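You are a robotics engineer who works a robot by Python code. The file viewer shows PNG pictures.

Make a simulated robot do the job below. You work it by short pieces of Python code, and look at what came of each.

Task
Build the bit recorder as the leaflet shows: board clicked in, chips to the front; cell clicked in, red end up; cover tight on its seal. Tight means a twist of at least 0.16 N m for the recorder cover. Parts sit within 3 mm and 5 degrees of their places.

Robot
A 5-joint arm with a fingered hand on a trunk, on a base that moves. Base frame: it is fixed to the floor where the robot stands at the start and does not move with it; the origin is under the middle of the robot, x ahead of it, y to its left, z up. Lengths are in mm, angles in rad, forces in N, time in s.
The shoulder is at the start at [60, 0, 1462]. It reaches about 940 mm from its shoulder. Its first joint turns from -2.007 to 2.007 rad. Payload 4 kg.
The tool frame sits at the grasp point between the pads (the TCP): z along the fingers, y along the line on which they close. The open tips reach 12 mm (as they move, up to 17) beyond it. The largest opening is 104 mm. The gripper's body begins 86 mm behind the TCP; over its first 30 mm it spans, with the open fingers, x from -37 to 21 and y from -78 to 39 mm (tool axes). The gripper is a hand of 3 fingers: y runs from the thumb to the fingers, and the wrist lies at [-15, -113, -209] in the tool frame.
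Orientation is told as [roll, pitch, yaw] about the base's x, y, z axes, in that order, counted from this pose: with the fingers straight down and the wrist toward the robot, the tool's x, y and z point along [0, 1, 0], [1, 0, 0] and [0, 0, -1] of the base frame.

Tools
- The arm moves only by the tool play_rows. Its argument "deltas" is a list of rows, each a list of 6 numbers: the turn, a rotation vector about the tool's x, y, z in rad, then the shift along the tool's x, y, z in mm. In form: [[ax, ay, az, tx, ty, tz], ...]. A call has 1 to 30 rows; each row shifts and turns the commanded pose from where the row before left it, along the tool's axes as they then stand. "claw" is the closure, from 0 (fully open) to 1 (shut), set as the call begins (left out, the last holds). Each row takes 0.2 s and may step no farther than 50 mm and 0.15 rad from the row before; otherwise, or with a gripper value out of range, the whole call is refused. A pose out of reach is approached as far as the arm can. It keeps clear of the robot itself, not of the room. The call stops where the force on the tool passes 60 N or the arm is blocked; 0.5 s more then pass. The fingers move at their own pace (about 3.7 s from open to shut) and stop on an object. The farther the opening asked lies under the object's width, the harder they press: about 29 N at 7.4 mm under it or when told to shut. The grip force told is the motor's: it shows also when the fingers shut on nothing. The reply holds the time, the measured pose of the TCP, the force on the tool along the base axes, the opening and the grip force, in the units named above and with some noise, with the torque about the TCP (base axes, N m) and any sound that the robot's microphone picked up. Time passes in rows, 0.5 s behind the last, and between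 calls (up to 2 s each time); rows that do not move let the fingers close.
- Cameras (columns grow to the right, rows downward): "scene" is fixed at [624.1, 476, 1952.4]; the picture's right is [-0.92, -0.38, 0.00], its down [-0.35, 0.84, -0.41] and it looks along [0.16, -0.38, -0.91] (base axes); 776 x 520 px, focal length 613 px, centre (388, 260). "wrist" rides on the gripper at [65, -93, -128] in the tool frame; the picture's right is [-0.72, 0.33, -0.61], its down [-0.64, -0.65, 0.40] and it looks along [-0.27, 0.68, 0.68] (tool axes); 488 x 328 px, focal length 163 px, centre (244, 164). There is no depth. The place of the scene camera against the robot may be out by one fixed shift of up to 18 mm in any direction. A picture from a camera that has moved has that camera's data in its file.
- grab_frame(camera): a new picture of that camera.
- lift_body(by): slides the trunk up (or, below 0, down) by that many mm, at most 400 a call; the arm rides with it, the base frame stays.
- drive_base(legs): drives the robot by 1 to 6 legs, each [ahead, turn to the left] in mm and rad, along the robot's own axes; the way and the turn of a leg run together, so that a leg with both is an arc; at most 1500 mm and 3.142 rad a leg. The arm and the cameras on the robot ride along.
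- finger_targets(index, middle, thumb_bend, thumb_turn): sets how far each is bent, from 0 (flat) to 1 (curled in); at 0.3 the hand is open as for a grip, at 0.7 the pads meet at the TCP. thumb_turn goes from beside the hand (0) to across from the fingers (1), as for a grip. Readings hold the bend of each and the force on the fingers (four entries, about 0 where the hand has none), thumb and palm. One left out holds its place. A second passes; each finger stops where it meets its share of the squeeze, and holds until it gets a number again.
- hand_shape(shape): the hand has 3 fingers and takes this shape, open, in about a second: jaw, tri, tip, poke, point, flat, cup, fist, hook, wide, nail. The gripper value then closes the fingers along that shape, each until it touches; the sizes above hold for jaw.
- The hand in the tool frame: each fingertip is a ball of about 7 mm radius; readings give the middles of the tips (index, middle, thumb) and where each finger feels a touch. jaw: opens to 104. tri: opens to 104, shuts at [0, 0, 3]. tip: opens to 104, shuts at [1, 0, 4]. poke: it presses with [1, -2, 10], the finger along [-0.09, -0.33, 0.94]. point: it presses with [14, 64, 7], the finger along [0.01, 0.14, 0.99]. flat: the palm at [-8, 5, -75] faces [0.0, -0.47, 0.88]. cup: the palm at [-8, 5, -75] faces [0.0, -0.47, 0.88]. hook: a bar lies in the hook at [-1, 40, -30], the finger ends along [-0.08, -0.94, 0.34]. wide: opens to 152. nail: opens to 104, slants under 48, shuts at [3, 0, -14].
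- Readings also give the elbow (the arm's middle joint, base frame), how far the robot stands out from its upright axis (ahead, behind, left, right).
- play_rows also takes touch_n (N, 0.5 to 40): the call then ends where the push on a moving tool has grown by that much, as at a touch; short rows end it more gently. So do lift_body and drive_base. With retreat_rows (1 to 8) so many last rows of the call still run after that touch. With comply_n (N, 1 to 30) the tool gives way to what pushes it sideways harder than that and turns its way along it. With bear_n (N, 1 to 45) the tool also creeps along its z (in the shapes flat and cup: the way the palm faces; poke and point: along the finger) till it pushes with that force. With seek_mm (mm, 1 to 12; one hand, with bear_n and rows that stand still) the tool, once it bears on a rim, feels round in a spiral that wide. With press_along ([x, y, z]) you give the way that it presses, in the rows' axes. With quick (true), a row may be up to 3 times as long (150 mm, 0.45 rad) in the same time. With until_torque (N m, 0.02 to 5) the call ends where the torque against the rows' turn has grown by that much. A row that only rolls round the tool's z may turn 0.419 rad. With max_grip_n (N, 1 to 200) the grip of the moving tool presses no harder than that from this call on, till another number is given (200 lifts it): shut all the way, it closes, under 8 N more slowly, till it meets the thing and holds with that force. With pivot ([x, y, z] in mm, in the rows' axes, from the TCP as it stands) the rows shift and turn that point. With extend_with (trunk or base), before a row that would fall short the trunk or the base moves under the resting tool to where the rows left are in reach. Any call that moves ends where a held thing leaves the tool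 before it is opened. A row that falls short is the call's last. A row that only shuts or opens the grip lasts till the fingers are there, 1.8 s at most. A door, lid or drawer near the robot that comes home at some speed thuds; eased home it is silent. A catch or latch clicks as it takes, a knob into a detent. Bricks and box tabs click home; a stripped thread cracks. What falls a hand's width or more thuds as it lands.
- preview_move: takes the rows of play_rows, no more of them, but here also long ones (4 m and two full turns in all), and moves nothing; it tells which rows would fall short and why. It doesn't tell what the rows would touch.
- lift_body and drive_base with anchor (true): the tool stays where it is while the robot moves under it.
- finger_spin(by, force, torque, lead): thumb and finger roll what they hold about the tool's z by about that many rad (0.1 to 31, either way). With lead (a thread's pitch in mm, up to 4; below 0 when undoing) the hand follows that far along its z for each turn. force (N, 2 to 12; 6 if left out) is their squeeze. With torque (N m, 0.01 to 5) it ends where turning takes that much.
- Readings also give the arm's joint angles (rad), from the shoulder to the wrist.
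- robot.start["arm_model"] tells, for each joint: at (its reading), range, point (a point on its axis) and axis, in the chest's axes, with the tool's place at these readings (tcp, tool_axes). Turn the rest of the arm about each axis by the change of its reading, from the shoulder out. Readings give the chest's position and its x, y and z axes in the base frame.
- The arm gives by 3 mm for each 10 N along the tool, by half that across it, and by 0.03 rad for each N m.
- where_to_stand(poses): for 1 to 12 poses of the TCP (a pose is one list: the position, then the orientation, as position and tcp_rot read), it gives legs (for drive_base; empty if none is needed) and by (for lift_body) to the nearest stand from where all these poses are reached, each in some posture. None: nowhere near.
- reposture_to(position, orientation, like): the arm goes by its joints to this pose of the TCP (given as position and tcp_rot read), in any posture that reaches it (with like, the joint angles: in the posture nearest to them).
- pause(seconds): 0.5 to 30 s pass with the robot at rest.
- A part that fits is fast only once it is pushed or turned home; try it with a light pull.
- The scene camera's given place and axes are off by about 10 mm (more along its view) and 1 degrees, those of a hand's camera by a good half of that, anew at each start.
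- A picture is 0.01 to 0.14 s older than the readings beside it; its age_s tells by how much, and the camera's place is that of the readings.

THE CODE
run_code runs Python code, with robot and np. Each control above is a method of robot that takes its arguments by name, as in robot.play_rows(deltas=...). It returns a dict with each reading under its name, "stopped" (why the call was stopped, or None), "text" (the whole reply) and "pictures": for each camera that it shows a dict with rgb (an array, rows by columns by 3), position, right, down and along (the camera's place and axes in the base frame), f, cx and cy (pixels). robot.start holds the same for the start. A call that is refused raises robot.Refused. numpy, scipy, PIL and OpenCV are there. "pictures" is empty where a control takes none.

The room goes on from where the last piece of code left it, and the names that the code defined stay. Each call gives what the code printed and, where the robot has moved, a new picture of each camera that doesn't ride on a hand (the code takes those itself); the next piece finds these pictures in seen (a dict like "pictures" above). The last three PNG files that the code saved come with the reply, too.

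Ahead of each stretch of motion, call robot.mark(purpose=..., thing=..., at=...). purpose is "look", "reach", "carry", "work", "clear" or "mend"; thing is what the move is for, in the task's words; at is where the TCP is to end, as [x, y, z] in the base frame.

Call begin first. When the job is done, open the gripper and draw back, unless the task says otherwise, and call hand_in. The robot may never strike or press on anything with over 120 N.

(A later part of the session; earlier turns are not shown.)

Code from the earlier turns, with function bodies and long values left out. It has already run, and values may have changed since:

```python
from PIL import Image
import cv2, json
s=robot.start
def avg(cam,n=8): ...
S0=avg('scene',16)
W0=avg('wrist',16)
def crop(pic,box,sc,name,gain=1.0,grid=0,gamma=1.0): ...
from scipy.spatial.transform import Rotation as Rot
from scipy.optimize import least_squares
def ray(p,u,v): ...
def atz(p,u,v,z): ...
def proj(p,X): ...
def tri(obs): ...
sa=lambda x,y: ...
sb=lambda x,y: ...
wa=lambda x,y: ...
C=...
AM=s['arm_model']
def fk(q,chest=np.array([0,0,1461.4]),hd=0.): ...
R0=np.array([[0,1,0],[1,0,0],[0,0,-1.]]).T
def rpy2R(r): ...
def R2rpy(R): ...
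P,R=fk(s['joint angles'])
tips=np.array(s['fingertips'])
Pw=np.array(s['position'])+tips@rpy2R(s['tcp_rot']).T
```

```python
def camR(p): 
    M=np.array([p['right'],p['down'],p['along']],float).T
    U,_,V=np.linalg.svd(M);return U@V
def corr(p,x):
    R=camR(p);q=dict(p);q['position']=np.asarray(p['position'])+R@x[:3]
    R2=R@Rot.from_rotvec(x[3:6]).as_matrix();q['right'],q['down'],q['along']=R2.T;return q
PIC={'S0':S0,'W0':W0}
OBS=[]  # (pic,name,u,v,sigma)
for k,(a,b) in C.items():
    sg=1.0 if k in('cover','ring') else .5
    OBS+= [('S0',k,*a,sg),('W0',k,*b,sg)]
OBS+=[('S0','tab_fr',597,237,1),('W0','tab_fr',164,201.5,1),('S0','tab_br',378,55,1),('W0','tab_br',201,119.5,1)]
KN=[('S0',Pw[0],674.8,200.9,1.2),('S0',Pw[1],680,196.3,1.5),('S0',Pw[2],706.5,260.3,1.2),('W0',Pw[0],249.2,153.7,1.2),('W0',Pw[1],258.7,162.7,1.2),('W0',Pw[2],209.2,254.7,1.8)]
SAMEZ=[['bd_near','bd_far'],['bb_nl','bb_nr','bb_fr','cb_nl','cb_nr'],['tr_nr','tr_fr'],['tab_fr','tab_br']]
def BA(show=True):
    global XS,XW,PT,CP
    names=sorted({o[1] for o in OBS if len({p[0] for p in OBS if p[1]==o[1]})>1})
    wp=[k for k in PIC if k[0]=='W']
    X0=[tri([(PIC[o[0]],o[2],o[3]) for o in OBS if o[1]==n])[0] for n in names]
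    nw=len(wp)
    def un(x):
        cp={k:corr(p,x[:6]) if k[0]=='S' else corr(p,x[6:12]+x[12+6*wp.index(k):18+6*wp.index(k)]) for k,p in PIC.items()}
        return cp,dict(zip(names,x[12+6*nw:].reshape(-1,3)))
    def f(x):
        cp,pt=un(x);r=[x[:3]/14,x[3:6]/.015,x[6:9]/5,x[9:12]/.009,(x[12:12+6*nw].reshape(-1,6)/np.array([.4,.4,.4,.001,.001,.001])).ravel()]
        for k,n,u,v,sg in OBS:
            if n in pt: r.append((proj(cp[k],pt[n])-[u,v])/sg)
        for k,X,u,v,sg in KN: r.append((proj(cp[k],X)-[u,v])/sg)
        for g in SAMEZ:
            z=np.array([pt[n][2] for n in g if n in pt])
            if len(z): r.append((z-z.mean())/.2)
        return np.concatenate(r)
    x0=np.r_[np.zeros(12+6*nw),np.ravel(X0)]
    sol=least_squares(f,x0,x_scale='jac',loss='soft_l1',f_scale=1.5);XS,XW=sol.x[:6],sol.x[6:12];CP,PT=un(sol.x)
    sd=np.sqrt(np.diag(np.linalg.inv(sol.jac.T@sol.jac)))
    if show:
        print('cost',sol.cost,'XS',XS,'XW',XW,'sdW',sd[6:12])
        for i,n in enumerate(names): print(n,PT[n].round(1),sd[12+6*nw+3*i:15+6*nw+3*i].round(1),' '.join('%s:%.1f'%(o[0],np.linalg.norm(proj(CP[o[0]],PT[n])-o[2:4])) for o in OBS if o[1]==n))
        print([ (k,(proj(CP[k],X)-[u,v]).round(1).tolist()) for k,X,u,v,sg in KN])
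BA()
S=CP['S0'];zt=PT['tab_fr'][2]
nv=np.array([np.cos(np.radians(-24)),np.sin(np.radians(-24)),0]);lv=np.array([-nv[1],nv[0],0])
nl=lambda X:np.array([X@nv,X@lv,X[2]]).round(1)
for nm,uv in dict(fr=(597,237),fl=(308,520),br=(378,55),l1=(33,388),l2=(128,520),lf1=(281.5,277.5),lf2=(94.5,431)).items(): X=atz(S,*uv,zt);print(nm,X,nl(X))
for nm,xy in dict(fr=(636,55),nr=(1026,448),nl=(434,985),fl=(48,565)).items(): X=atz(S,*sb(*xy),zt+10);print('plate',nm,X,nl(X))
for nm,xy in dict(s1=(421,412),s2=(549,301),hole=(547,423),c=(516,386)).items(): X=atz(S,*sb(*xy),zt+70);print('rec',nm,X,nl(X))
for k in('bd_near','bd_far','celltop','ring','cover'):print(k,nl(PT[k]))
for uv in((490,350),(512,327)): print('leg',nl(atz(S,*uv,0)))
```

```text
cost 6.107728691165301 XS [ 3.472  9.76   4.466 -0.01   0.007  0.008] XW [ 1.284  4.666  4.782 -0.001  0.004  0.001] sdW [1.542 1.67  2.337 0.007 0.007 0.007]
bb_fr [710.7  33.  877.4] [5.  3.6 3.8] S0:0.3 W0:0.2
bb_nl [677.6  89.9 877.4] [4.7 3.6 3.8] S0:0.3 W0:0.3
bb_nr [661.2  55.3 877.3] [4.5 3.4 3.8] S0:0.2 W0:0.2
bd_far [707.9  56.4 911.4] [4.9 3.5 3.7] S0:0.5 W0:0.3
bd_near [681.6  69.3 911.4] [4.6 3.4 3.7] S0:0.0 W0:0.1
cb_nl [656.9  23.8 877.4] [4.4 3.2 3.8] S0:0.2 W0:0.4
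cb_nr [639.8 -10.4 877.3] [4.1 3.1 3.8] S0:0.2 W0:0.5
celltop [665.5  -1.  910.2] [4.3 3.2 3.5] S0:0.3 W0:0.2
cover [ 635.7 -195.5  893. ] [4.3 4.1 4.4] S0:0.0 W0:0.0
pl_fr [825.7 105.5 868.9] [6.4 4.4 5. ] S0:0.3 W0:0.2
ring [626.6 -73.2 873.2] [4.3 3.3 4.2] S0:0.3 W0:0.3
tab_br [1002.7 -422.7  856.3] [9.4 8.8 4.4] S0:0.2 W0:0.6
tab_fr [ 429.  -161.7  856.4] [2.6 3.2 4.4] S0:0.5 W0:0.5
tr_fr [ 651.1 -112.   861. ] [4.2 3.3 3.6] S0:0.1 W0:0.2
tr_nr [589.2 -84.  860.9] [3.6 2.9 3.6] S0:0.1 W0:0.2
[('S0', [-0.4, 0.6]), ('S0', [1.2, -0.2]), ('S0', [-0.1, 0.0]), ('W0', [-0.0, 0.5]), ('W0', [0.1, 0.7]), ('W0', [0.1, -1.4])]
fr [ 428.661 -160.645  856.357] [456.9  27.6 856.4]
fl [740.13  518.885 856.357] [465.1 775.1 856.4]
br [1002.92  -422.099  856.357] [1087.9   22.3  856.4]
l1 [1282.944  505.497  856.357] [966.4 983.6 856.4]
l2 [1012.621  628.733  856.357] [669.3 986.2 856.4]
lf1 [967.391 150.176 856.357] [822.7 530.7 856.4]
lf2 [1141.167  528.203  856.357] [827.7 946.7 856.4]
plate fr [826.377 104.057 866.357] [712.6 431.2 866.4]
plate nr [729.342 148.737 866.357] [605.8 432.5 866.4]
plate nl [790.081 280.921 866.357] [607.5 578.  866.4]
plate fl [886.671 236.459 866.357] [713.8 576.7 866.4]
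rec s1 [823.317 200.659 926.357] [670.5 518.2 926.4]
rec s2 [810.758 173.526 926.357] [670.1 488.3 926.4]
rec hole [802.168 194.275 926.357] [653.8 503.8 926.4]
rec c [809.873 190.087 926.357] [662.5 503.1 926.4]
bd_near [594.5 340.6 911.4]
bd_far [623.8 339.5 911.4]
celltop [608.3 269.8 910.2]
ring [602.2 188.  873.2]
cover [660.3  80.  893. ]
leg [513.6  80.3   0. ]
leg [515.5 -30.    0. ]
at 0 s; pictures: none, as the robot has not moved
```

```python
ps=[robot.grab_frame(camera='wrist') for i in range(4)]
print(ps[0].keys());print([p['pictures']['wrist']['position'] for p in ps],[p['pictures']['wrist']['along'] for p in ps])
JI=[0,1,3,5,6]
def full(x):
    q=np.zeros(7);q[JI]=x;return q
def ik(P,up,chest,hd,q0=None):
    up=np.array(up,float);up/=np.linalg.norm(up)
    if q0 is None:
        d=Rot.from_euler('z',-hd).apply(P-chest)-[60,0,0];x0=[-np.arctan2(d[1],d[0]),1.3,1.2,0,0]
    else: x0=np.array(q0)[JI]
    def f(x):
        p,R=fk(full(x),chest,hd);return np.r_[p-P,300*(R@up-[0,0,1])]
    so=least_squares(f,x0);return full(so.x),np.sqrt(2*so.cost)
W=lambda n,l,z=0:n*nv+l*lv+np.array([0,0,z])
def yawy(R): return np.degrees(np.arctan2(R[1,1],R[0,1]))+24
phi=np.radians(36);upb=np.array([np.sin(phi),0,-np.cos(phi)])
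for nm,c,h,P in(('A',(112,880),52,W(609,340,905)),('B',(105,-30),100,W(670,503,945))):
    ch=W(*c,1290);hd=np.radians(h-24)
    q,e=ik(P,upb,ch,hd);print(nm,q,e,yawy(fk(q,ch,hd)[1]))
for nm,P in(('cell',W(608,270,905)),('ring',W(602,188,875)),('cover',W(660,80,880)),('rec',W(662,503,1000)),('rec',W(662,503,920))):
    q,e=ik(P,[0,0,-1],ch,hd);print(nm,q,e,yawy(fk(q,ch,hd)[1]))
def delta(P0,Ra,P1,Rb): return np.r_[Rot.from_matrix(Ra.T@Rb).as_rotvec(),Ra.T@(P1-P0)]
qa=np.array(s['joint angles']);qb=np.array([1.9,1.3,0,1.1,0,-.1,-.6])
T=[fk(qa+(qb-qa)*t) for t in np.linspace(0,1,26)]
rows=[delta(*T[i],*T[i+1]).tolist() for i in range(25)]
print(robot.preview_move(deltas=rows)['text'],T[-1][0],R2rpy(T[-1][1]))
print(robot.preview_move(deltas=[delta(*T[0],*T[6]).tolist()])['text'],T[6][0])
crop(W0,(0,130,240,328),4.5,'a.png',1.6,10,0.8)
```

```text
dict_keys(['stopped', 'text', 'taken', 'pictures'])
[array([ 226.3,   -9.3, 1095. ]), array([ 226.3,   -9.3, 1095. ]), array([ 226.3,   -9.3, 1095. ]), array([ 226.3,   -9.3, 1095. ])] [array([ 0.625, -0.723, -0.294]), array([ 0.625, -0.723, -0.294]), array([ 0.625, -0.723, -0.294]), array([ 0.625, -0.723, -0.294])]
A [ 1.863  1.331  0.     1.2    0.    -0.258  0.879] 2.314635325424973e-13 -92.70338773575222
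B [ 1.106  1.227  0.     1.282  0.    -0.236  0.879] 2.8617327311780676e-13 -1.3051221094350005
cell [ 1.333  1.008  0.     1.815  0.    -0.328 -0.   ] 3.629030202488415e-13 23.625531585082772
ring [ 1.47   1.054  0.     1.895  0.    -0.453 -0.   ] 2.0018094094999913e-13 15.77609823340135
cover [ 1.682  1.076  0.     1.774  0.    -0.355 -0.   ] 3.902840663311654e-13 3.634857878435593
rec [ 1.07   1.137  0.     1.099  0.     0.259 -0.   ] 2.690857696718186e-13 38.711430490710384
rec [ 1.07   1.315  0.     0.992  0.     0.189 -0.   ] 1.5162990157370782e-11 38.71143049071031
every row is in reach
fingertips at the last pose, as now bent (base frame): [[-179.0, -769.0, 1095.0], [-194.0, -771.0, 1101.0], [-200.0, -654.0, 1088.0]] [-191.078 -711.605 1095.068] [-0.436 -0.091 -1.43 ]
would fall short: row 1 (row 1: the arm can't take that pose from this posture; short by 141.0 mm and 0.244 rad; another posture of the arm reaches the last pose; with extend_with the robot looks for a place from which the rows are in reach)
fingertips at the last pose, as now bent (base frame): [[360.0, -333.0, 976.0], [348.0, -345.0, 977.0], [280.0, -260.0, 931.0]] [ 317.539 -298.226  956.039]
at 0 s; pictures: scene, a.png
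```

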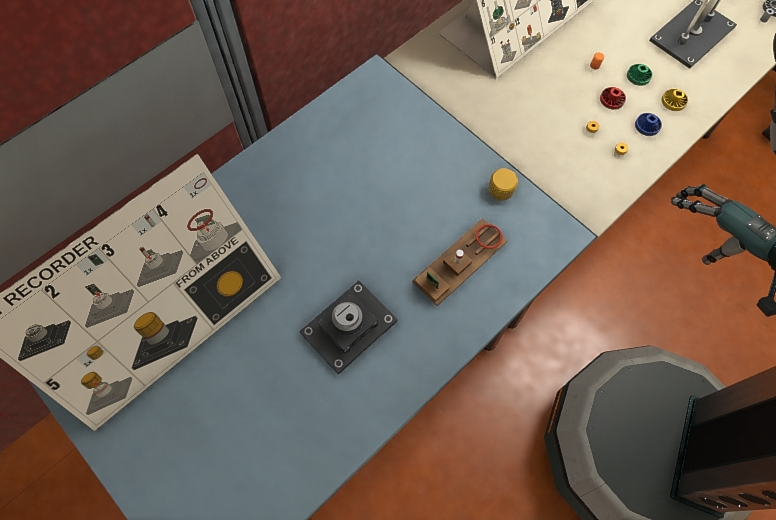

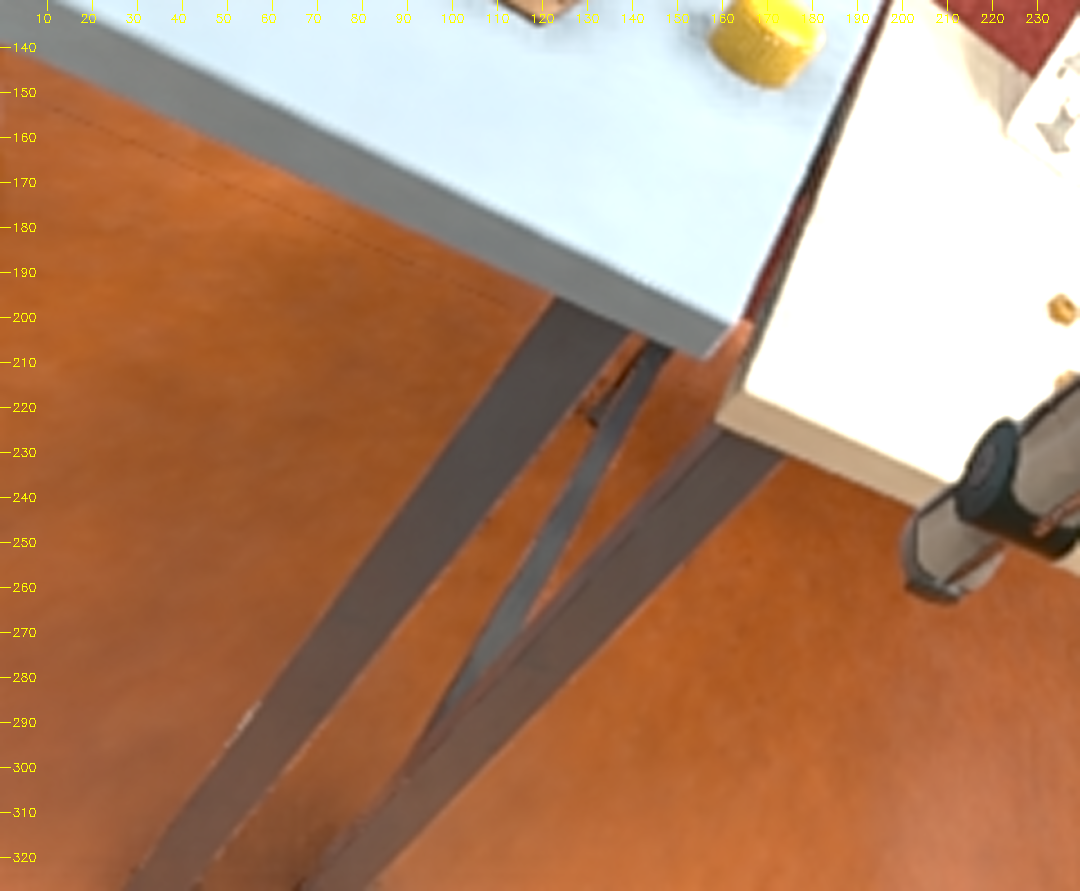

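```python
LOG=[]
def rd(r,pr=True):
    global last
    last=r;LOG.append(r)
    if pr:
        P=np.array(r['position']);R=rpy2R(r['tcp_rot'])
        print('t',r['time_s'],'stop',r['stopped'],'P',P,'nl',nl(P),'rot',r['tcp_rot'],'F',r['contact_force'],'M',r['moment'],'w',r['gripper_width'],'gf',r['gripper_force'])
        ex={k:v for k,v in r.items() if k not in s}
        if ex: print('  extra',ex)
    return r
def snap(name,cams='WS',n=6):
    for c in cams:
        PIC[c+name]=avg({'W':'wrist','S':'scene'}[c],n);PIC[c+name]['r']=last
robot.mark(purpose='reach',thing='board',at=[695,63,905])
r=rd(robot.drive_base(legs=[[0,np.radians(68)]]))
print(r['text'])
snap('1')
crop(PIC['W1'],(0,0,488,328),2.4,'a.png',1.3,20)
```

```text
t 3.3 stop None P [ 243.8  237.5 1021.2] nl [ 126.1  316.1 1021.2] rot [0.053, -0.483, 0.584] F [0.2, -0.2, 0.0] M [0.03, 0.01, 0.01] w 103.6 gf 0.1
time_s: 3.3
position: [243.8, 237.5, 1021.2]
tcp_rot: [0.053, -0.483, 0.584]
contact_force: [0.2, -0.2, 0.0]
moment: [0.03, 0.01, 0.01]
gripper_width: 103.6
gripper_force: 0.1
shape: jaw
bend: [0.3, 0.3, 0.3, 0.97]
finger forces: [0.0, 0.1, 0.1, 0.0, 0.1, 0.0]
fingertips: [[6.7, 58.0, 3.3], [-11.3, 58.9, 4.3], [0.5, -59.1, 1.9]]
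joint angles: [0.564, 1.623, 0.0, 2.398, 0.0, -2.009, 0.051]
elbow: [295.5, 255.1, 1408.4]
trunk travel left (down, up): [-975.0, 15.0]
robot x, y, heading: [1.4, -3.5, 1.197]
stands out: [429.0, 286.0, 326.0, 326.0]
chest position: [0.0, 0.1, 1461.4]
chest axes: [[0.3673, 0.9301, 0.0], [-0.9301, 0.3673, -0.0001], [-0.0001, 0.0001, 1.0]]
at 3 s; pictures: scene, a.png
```

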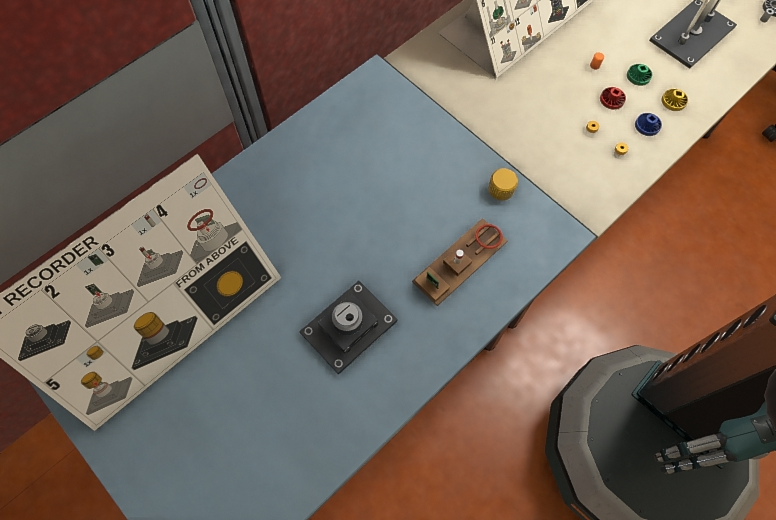

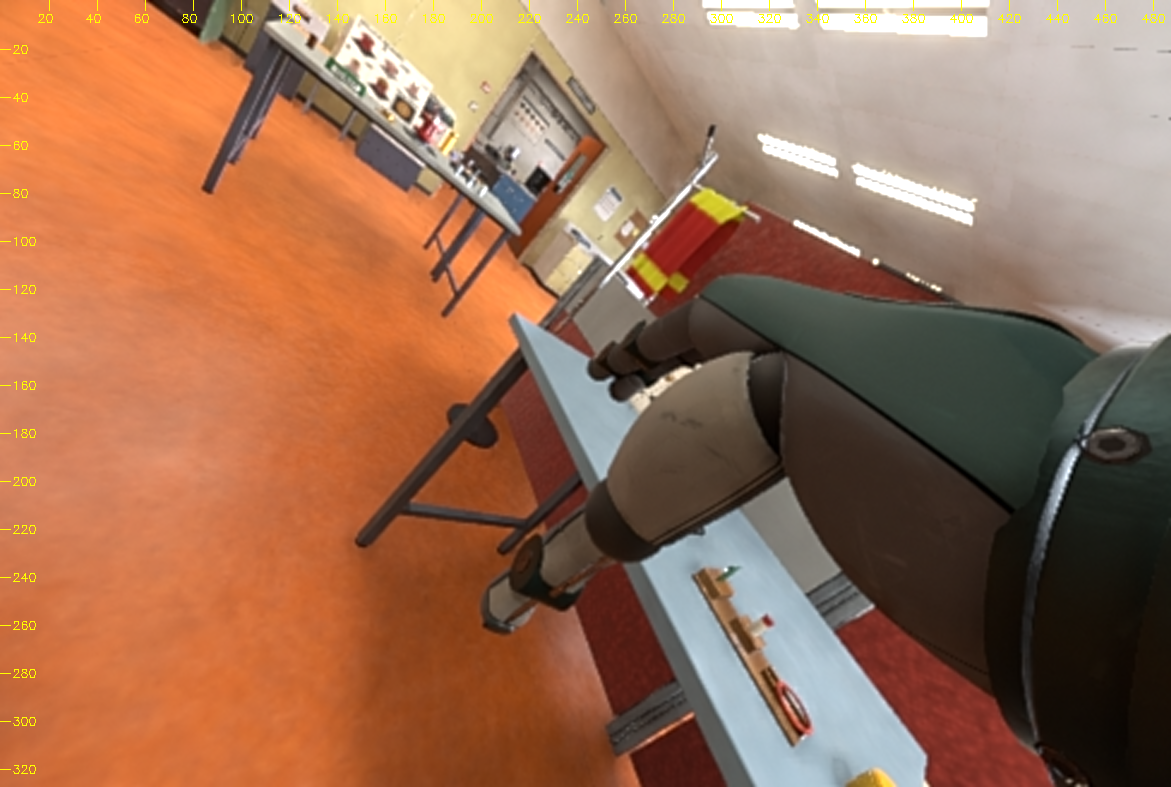

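```python
crop(PIC['W1'],(280,225,390,328),10,'a.png',1.3,10)
crop(PIC['S1'],(645,420,745,490),10,'b.png',1.6,10)
W1=corr(PIC['W1'],XW)
print('leg',nl(atz(W1,361/2.4,545/2.4,0)),'corner',nl(atz(W1,514/2.4,314/2.4,856)),'far leg',nl(atz(W1,207/2.4,191/2.4,0)))
def base(r=None):
    r=r or last;a=np.array(r['chest axes']);return np.array(r['chest position']),np.arctan2(a[0,1],a[0,0])
def pose(r=None):
    r=r or last;return np.array(r['position']),rpy2R(r['tcp_rot'])
def fkr(r=None):
    r=r or last;return fk(r['joint angles'],*base(r))
def tipsW(r=None):
    r=r or last;P,R=pose(r);return P+np.array(r['fingertips'])@R.T
print(fkr()[0],R2rpy(fkr()[1]),proj(CP['S0'],tipsW()))
for r_,w_ in((s,W0),(last,PIC['W1'])):
    P,R=pose(r_);print(R.T@(w_['position']-P),(R.T@camR(w_)).T)
```

```text
leg [529.  954.7   0. ] corner [445.8 962.6 856. ] far leg [-165.3 2821.8    0. ]
[ 242.831  237.978 1019.822] [ 0.052 -0.483  0.585] [[664.718 473.157]
 [658.387 460.29 ]
 [714.094 456.989]]
[  63.655  -91.671 -129.622] [[-0.719  0.328 -0.613]
 [-0.642 -0.652  0.404]
 [-0.267  0.684  0.679]]
[  66.346  -93.282 -127.449] [[-0.719  0.326 -0.614]
 [-0.641 -0.652  0.404]
 [-0.268  0.684  0.678]]
at 3 s; pictures: a.png, b.png
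```

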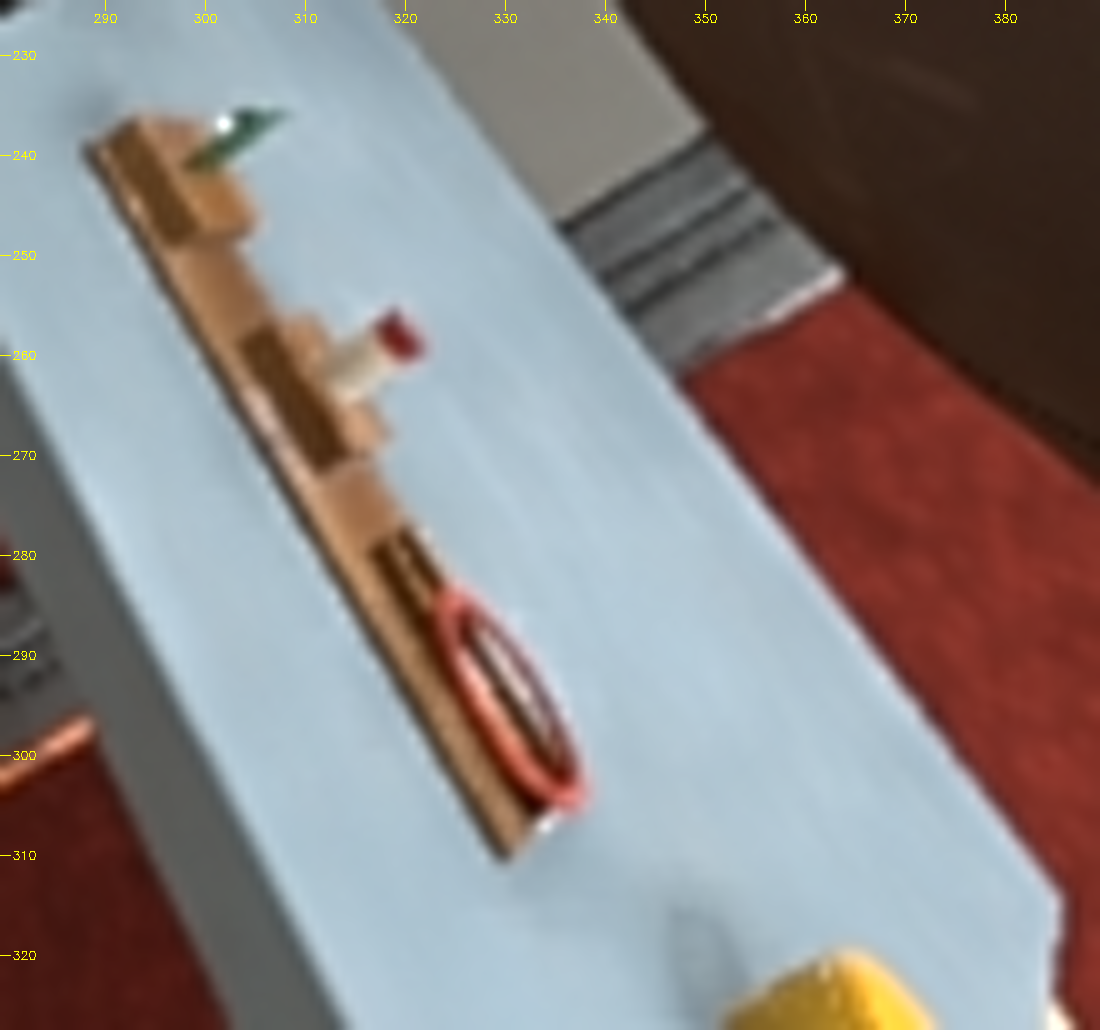

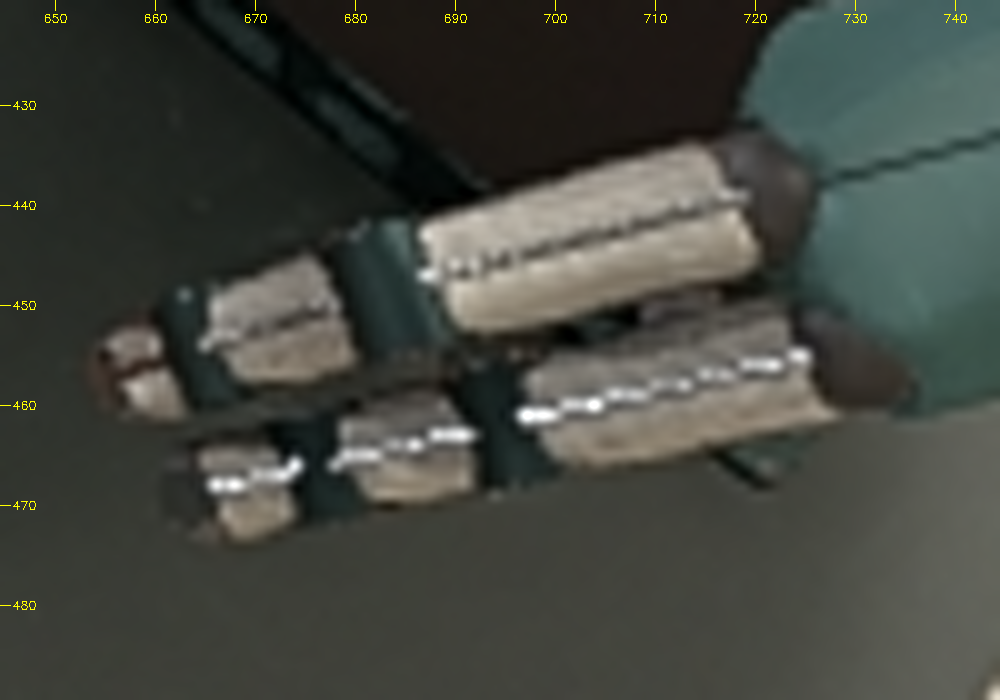

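```python
def addobs(k,org,sc,d,sg=.5):
    global OBS
    OBS=[o for o in OBS if not(o[0]==k and o[1] in d)]
    for n,v in d.items(): OBS.append((k,n,org[0]+v[0]/sc,org[1]+v[1]/sc,v[2] if len(v)>2 else sg))
addobs('W1',(280,225),10,dict(celltop=(410,328),bd_far=(292,112,.8),bb_nl=(135,118),bb_nr=(198,236),bb_fr=(258,218),cb_nl=(272,325),cb_nr=(347,458),tr_nr=(510,858),ring=(510,698,.8),tab_br=(1060,897,1)))
tw=tipsW();KN+=[('S1',tw[0],665.5,469.7,1.2),('S1',tw[1],658.3,457,1.2)]
BA()
for r_,w_ in((s,W0),(last,PIC['W1'])):
    P,R=fkr(r_);print(R.T@(w_['position']-P),(R.T@camR(w_)).T.ravel())
S=CP['S0']
def ang(a,b): d=b-a;return np.degrees(np.arctan2(d[1],d[0]))+24
print('board',ang(atz(S,*sa(337,727),911),atz(S,*sa(225,620),911)),'block',ang(atz(S,*sa(305,900),877),atz(S,*sa(100,705),877)),ang(atz(S,*sa(450,768),877),atz(S,*sa(245,570),877)),'tray',ang(atz(S,*sa(1028,310),861),atz(S,*sa(325,957),861)))
print('plate',ang(atz(S,*sb(932,437),868),atz(S,*sb(436,884),868)),ang(atz(S,*sb(630,133),868),atz(S,*sb(135,560),868)))
def sim(legs,c,h):
    c=np.array(c[:2],float)
    for a,t in legs:
        L=a if abs(t)<1e-6 else a*np.sin(t/2)/(t/2)
        c=c+L*np.array([np.cos(h+t/2),np.sin(h+t/2)]);h+=t
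    return c,h
```

```text
cost 12.339434388336793 XS [-1.823 16.899 -5.886 -0.005  0.007  0.005] XW [ 0.367  3.967  1.524 -0.005  0.011 -0.011] sdW [1.278 1.458 1.477 0.005 0.005 0.002]
bb_fr [715.1  33.2 869.9] [3.1 2.4 2. ] S0:0.4 W0:0.1 W1:0.8
bb_nl [681.3  90.7 869.9] [2.9 2.2 2. ] S0:0.3 W0:0.1 W1:0.2
bb_nr [664.5  55.6 869.9] [2.8 2.1 2. ] S0:0.2 W0:0.1 W1:0.5
bd_far [712.1  56.9 904.4] [2.9 2.3 2. ] S0:0.5 W0:0.2 W1:0.4
bd_near [685.4  70.1 904.4] [2.8 2.2 2. ] S0:0.0 W0:0.1
cb_nl [660.5  23.7 869.9] [2.8 2.2 2. ] S0:0.2 W0:0.5 W1:0.1
cb_nr [643.2 -11.  869.9] [2.6 2.2 2. ] S0:0.3 W0:0.2 W1:0.3
celltop [669.2  -1.1 903.6] [2.6 2.2 2.1] S0:0.4 W0:0.1 W1:0.4
cover [ 639.4 -198.8  887.7] [3.1 3.6 3.8] S0:0.1 W0:0.2
pl_fr [832.  106.  859.1] [4.1 2.7 2.7] S0:0.2 W0:0.2
ring [629.7 -74.9 867.3] [3.1 2.6 2.7] S0:0.2 W0:0.4 W1:0.3
tab_br [1012.5 -430.2  850.8] [6.2 7.  3.4] S0:0.6 W0:1.1 W1:0.4
tab_fr [ 429.8 -164.9  850.9] [2.4 2.9 3.4] S0:0.6 W0:0.6
tr_fr [ 654.7 -114.3  854.7] [2.8 2.6 2.2] S0:0.0 W0:0.1
tr_nr [592.  -85.9 854.7] [2.4 2.2 2.2] S0:0.2 W0:0.1 W1:0.2
[('S0', [-0.1, 0.7]), ('S0', [1.4, -0.0]), ('S0', [-0.2, -0.4]), ('W0', [-0.2, 0.6]), ('W0', [-0.3, 0.7]), ('W0', [0.3, -4.0]), ('S1', [-0.5, -0.1]), ('S1', [0.5, -0.1])]
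[  64.938  -92.471 -129.416] [-0.719  0.328 -0.613 -0.641 -0.653  0.403 -0.268  0.683  0.68 ]
[  65.458  -92.149 -128.475] [-0.72   0.326 -0.613 -0.64  -0.653  0.405 -0.268  0.684  0.678]
board -0.6317559634766319 block -0.08228099950014567 -1.0980296764133968 tray 89.4807667332154
plate 89.5209615079653 89.42312950308084
at 3 s; pictures: none, as the robot has not moved
```

```python
phi=np.radians(36);upb=np.array([np.sin(phi),0,-np.cos(phi)])
Pb=(PT['bd_far']+PT['bd_near'])/2
c0,h0=base();dh=np.radians(48-24)-h0
def f(x):
    c,h=sim([[x[0],0],[x[1],dh]],c0,h0);ch=np.r_[c,1290]
    q,e=ik(Pb,upb,ch,h);return [yawy(fk(q,ch,h)[1])+90.55,(ch@nv-105)/10]
x=least_squares(f,[400,450],diff_step=1e-3).x
legs=[[x[0],0],[x[1],dh]];c,h=sim(legs,c0,h0);print(legs,nl(np.r_[c,0]),ik(Pb,upb,np.r_[c,1290],h))
r=rd(robot.drive_base(legs=legs))
ch,h=base();print(nl(ch),np.degrees(h)+24)
ch[2]=1290;q,e=ik(Pb,upb,ch,h);print(q,e,yawy(fk(q,ch,h)[1]))
snap('2','W')
crop(PIC['W2'],(0,0,488,328),2.4,'a.png',1.3,20)
```

```text
[[np.float64(497.3400906942166), 0], [np.float64(382.8649767781595), np.float64(-0.7758119332680683)]] [105.  848.3   0. ] (array([ 1.756,  1.282,  0.   ,  1.326,  0.   , -0.334,  0.879]), np.float64(2.8069450618643206e-13))
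t 8.4 stop None P [ 784.1  719.3 1020.8] nl [ 423.7  976.  1020.8] rot [0.051, -0.485, -0.212] F [-0.3, 0.4, -0.7] M [0.01, 0.0, 0.02] w 103.8 gf 0.2
[ 108.   845.3 1462.6] 46.79835864152747
[ 1.736  1.271  0.     1.353  0.    -0.351  0.879] 1.5975429788535097e-13 -90.61448136738534
at 8 s; pictures: scene, a.png
```

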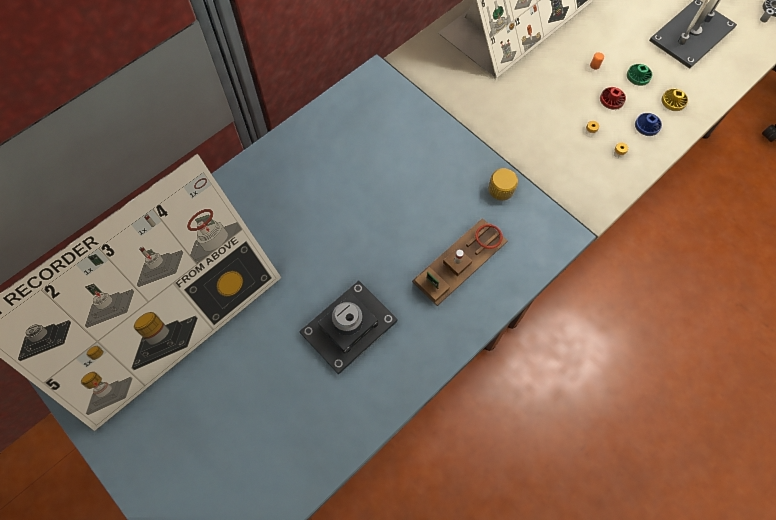

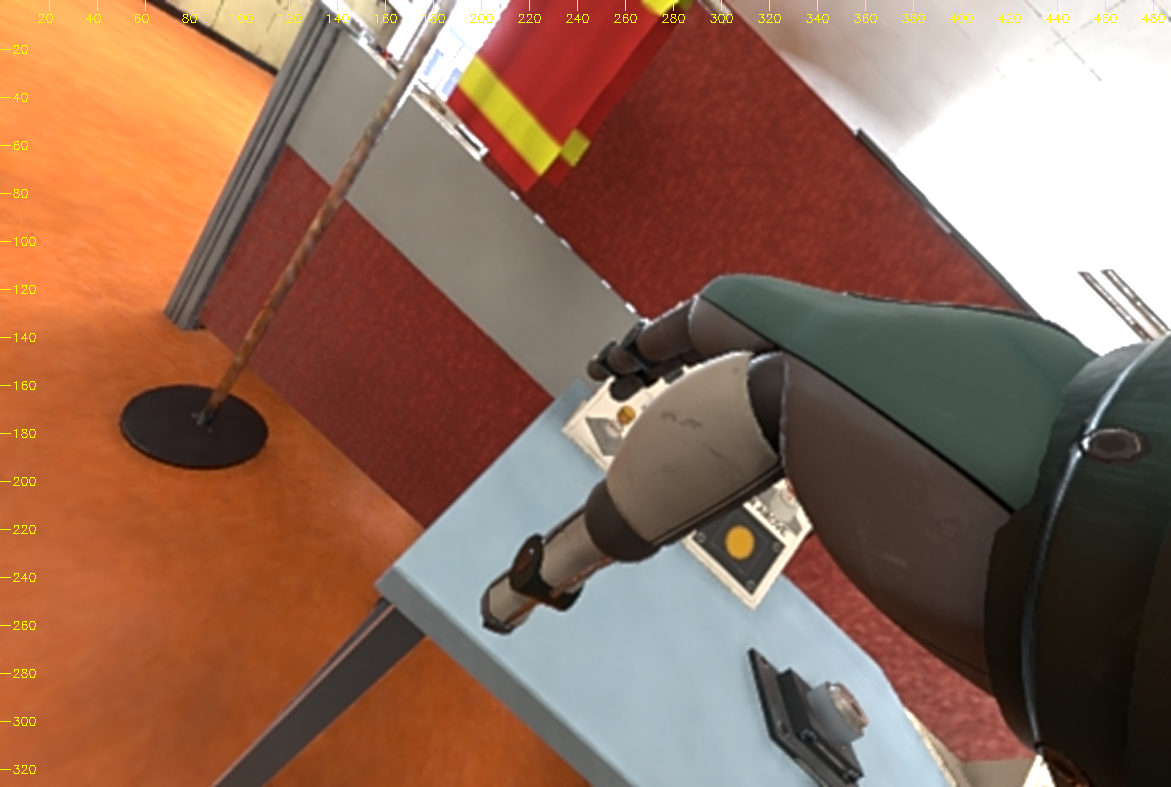

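```python
CAMT=np.array([65.2,-92.6,-128.5])
def cur():
    P1,R1=pose();P2,R2=fkr()
    return (P1+P2)/2,Rot.from_matrix([R1,R2]).mean().as_matrix()
CMD=None
def plan(wps,up=None,step=40,start=None,minrows=1,ease=True,rnd=25):
    P0,Ra=start if start is not None else (CMD if CMD is not None else cur())
    ch,h=base();u0=Ra[2].copy();u1=u0 if up is None else np.array(up,float)
    pts=np.array([P0]+[np.array(w,float) for w in wps])
    # round the corners
    pl=[pts[0]]
    for i in range(1,len(pts)-1):
        a,b,c=pts[i-1:i+2];d=min(rnd,np.linalg.norm(a-b)/2,np.linalg.norm(c-b)/2)
        p=b+(a-b)/np.linalg.norm(a-b)*d;q=b+(c-b)/np.linalg.norm(c-b)*d
        pl+=[(1-t)**2*p+2*t*(1-t)*b+t*t*q for t in np.linspace(0,1,8)]
    pl=np.array(pl+[pts[-1]]);L=np.r_[0,np.cumsum(np.linalg.norm(np.diff(pl,axis=0),axis=1))]+np.arange(len(pl))*1e-9
    n=max(minrows,int(np.ceil(L[-1]/step*(1.25 if ease else 1))))
    while True:
        ts=np.arange(1,n+1)/n
        if ease: ts=.5*ts+.5*(3*ts**2-2*ts**3)
        q=np.array(last['joint angles']);T=[(P0,Ra)];em=0
        for t in ts:
            P=np.array([np.interp(t*L[-1],L,pl[:,k]) for k in range(3)])
            q,e=ik(P,u0*(1-t)+u1*t,ch,h,q);em=max(em,e);T.append(fk(q,ch,h))
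        rows=np.array([delta(*T[i],*T[i+1]) for i in range(n)])
        if np.linalg.norm(rows[:,:3],axis=1).max()<.145 and np.linalg.norm(rows[:,3:],axis=1).max()<49: break
        n+=1
    assert em<.5,em
    return rows.tolist(),T[-1],q
def go(wps,up=None,step=40,hold=0,minrows=1,ease=True,rnd=25,**kw):
    global CMD
    rows,T,q=plan(wps,up,step,None,minrows,ease,rnd);rows+=[[0]*6]*hold
    pv=robot.preview_move(deltas=rows)['text']
    if not pv.startswith('every row'): print(pv);raise RuntimeError('preview')
    r=rd(robot.play_rows(deltas=rows,**kw))
    CMD=T if r['stopped'] is None else None
    print('  rows',len(rows),'aim',T[0],'err',cur()[0]-T[0],'rot err',Rot.from_matrix(cur()[1]@T[1].T).as_rotvec(),'chest z',r['chest position'][2])
    return r
go([W(490,600,1100),Pb+[0,0,230]],upb,rnd=150,claw=0.62)
snap('3')
crop(PIC['W3'],(0,0,488,328),2.4,'a.png',1.3,20)
crop(PIC['W2'],(295,255,385,328),11,'b.png',1.5,10)
print(last['fingertips'])
```

```text
t 13.1 stop None P [ 699.4   64.4 1133.8] nl [ 612.7  343.3 1133.8] rot [0.627, 0.003, -2.001] F [-0.4, -0.1, -0.2] M [0.03, 0.0, -0.01] w 40.7 gf 0.1
  extra {"joints allow a turn about the tool's z of": [0.0, 0.0]}
  rows 22 aim [ 698.731   63.511 1134.402] err [ 1.006  0.826 -0.428] rot err [ 0.005  0.    -0.   ] chest z 1462.5
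[[6.3, 27.0, 4.2], [-11.3, 27.6, 3.8], [-0.1, -27.7, 2.7]]
at 13 s; pictures: scene, a.png, b.png
```

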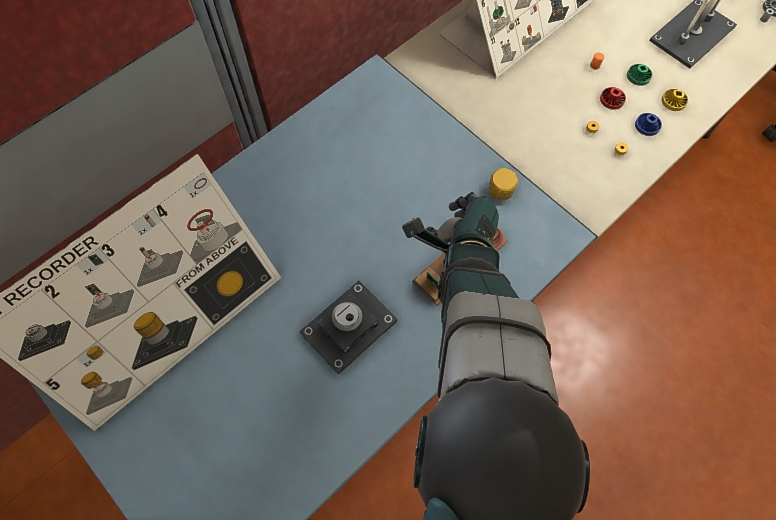

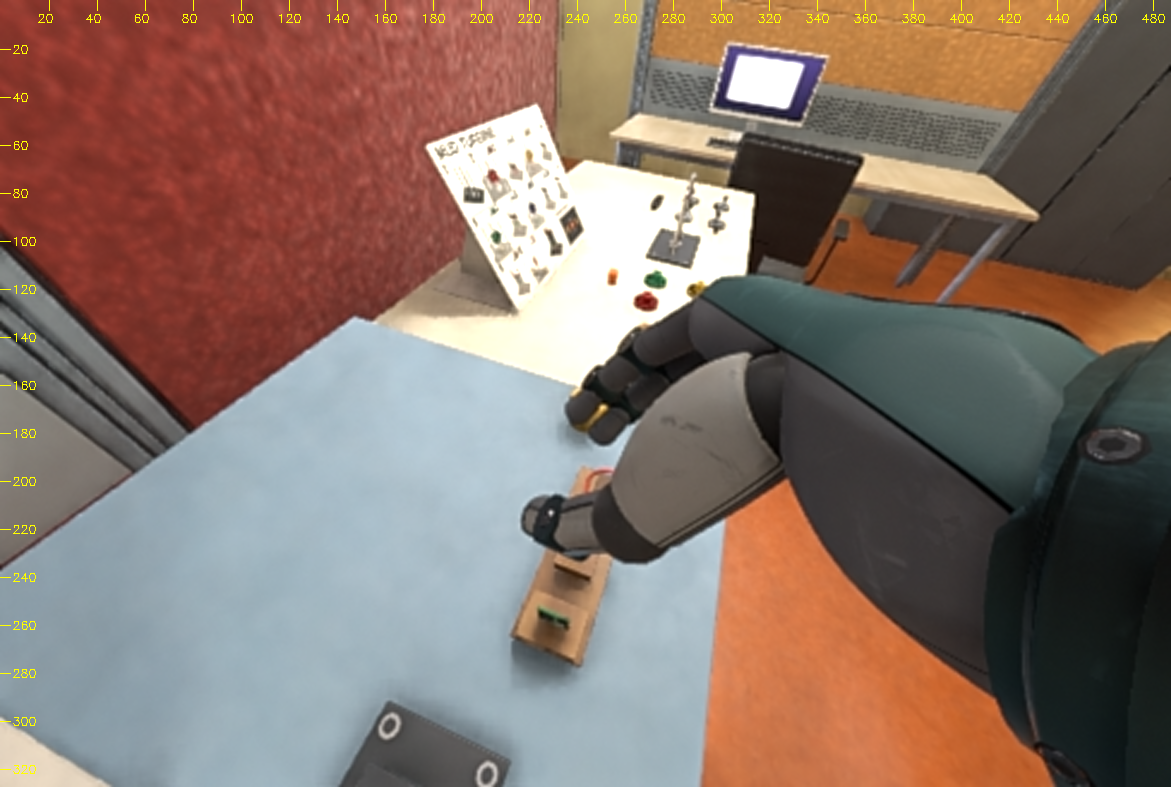

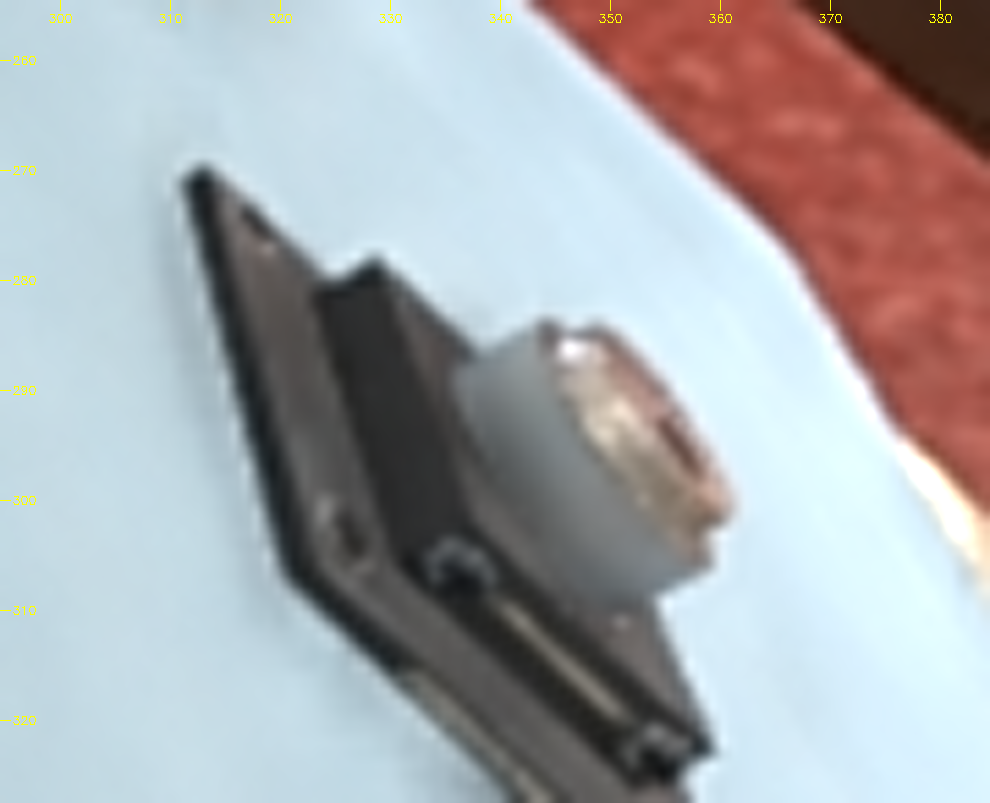

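```python
r=rd(robot.lift_body(by=-175));CMD=None
snap('4')
crop(PIC['W4'],(0,0,488,328),2.4,'a.png',1.3,20)
crop(PIC['W4'],(190,140,300,260),9,'b.png',1.3,10)
crop(PIC['W3'],(140,185,280,328),8,'c.png',1.3,10)
```

```text
t 15.9 stop None P [699.1  64.1 959. ] nl [612.6 342.9 959. ] rot [0.628, 0.0, -2.002] F [-0.4, 0.1, -0.2] M [0.04, 0.0, 0.01] w 40.7 gf 0.2
at 16 s; pictures: scene, a.png, b.png, c.png
```

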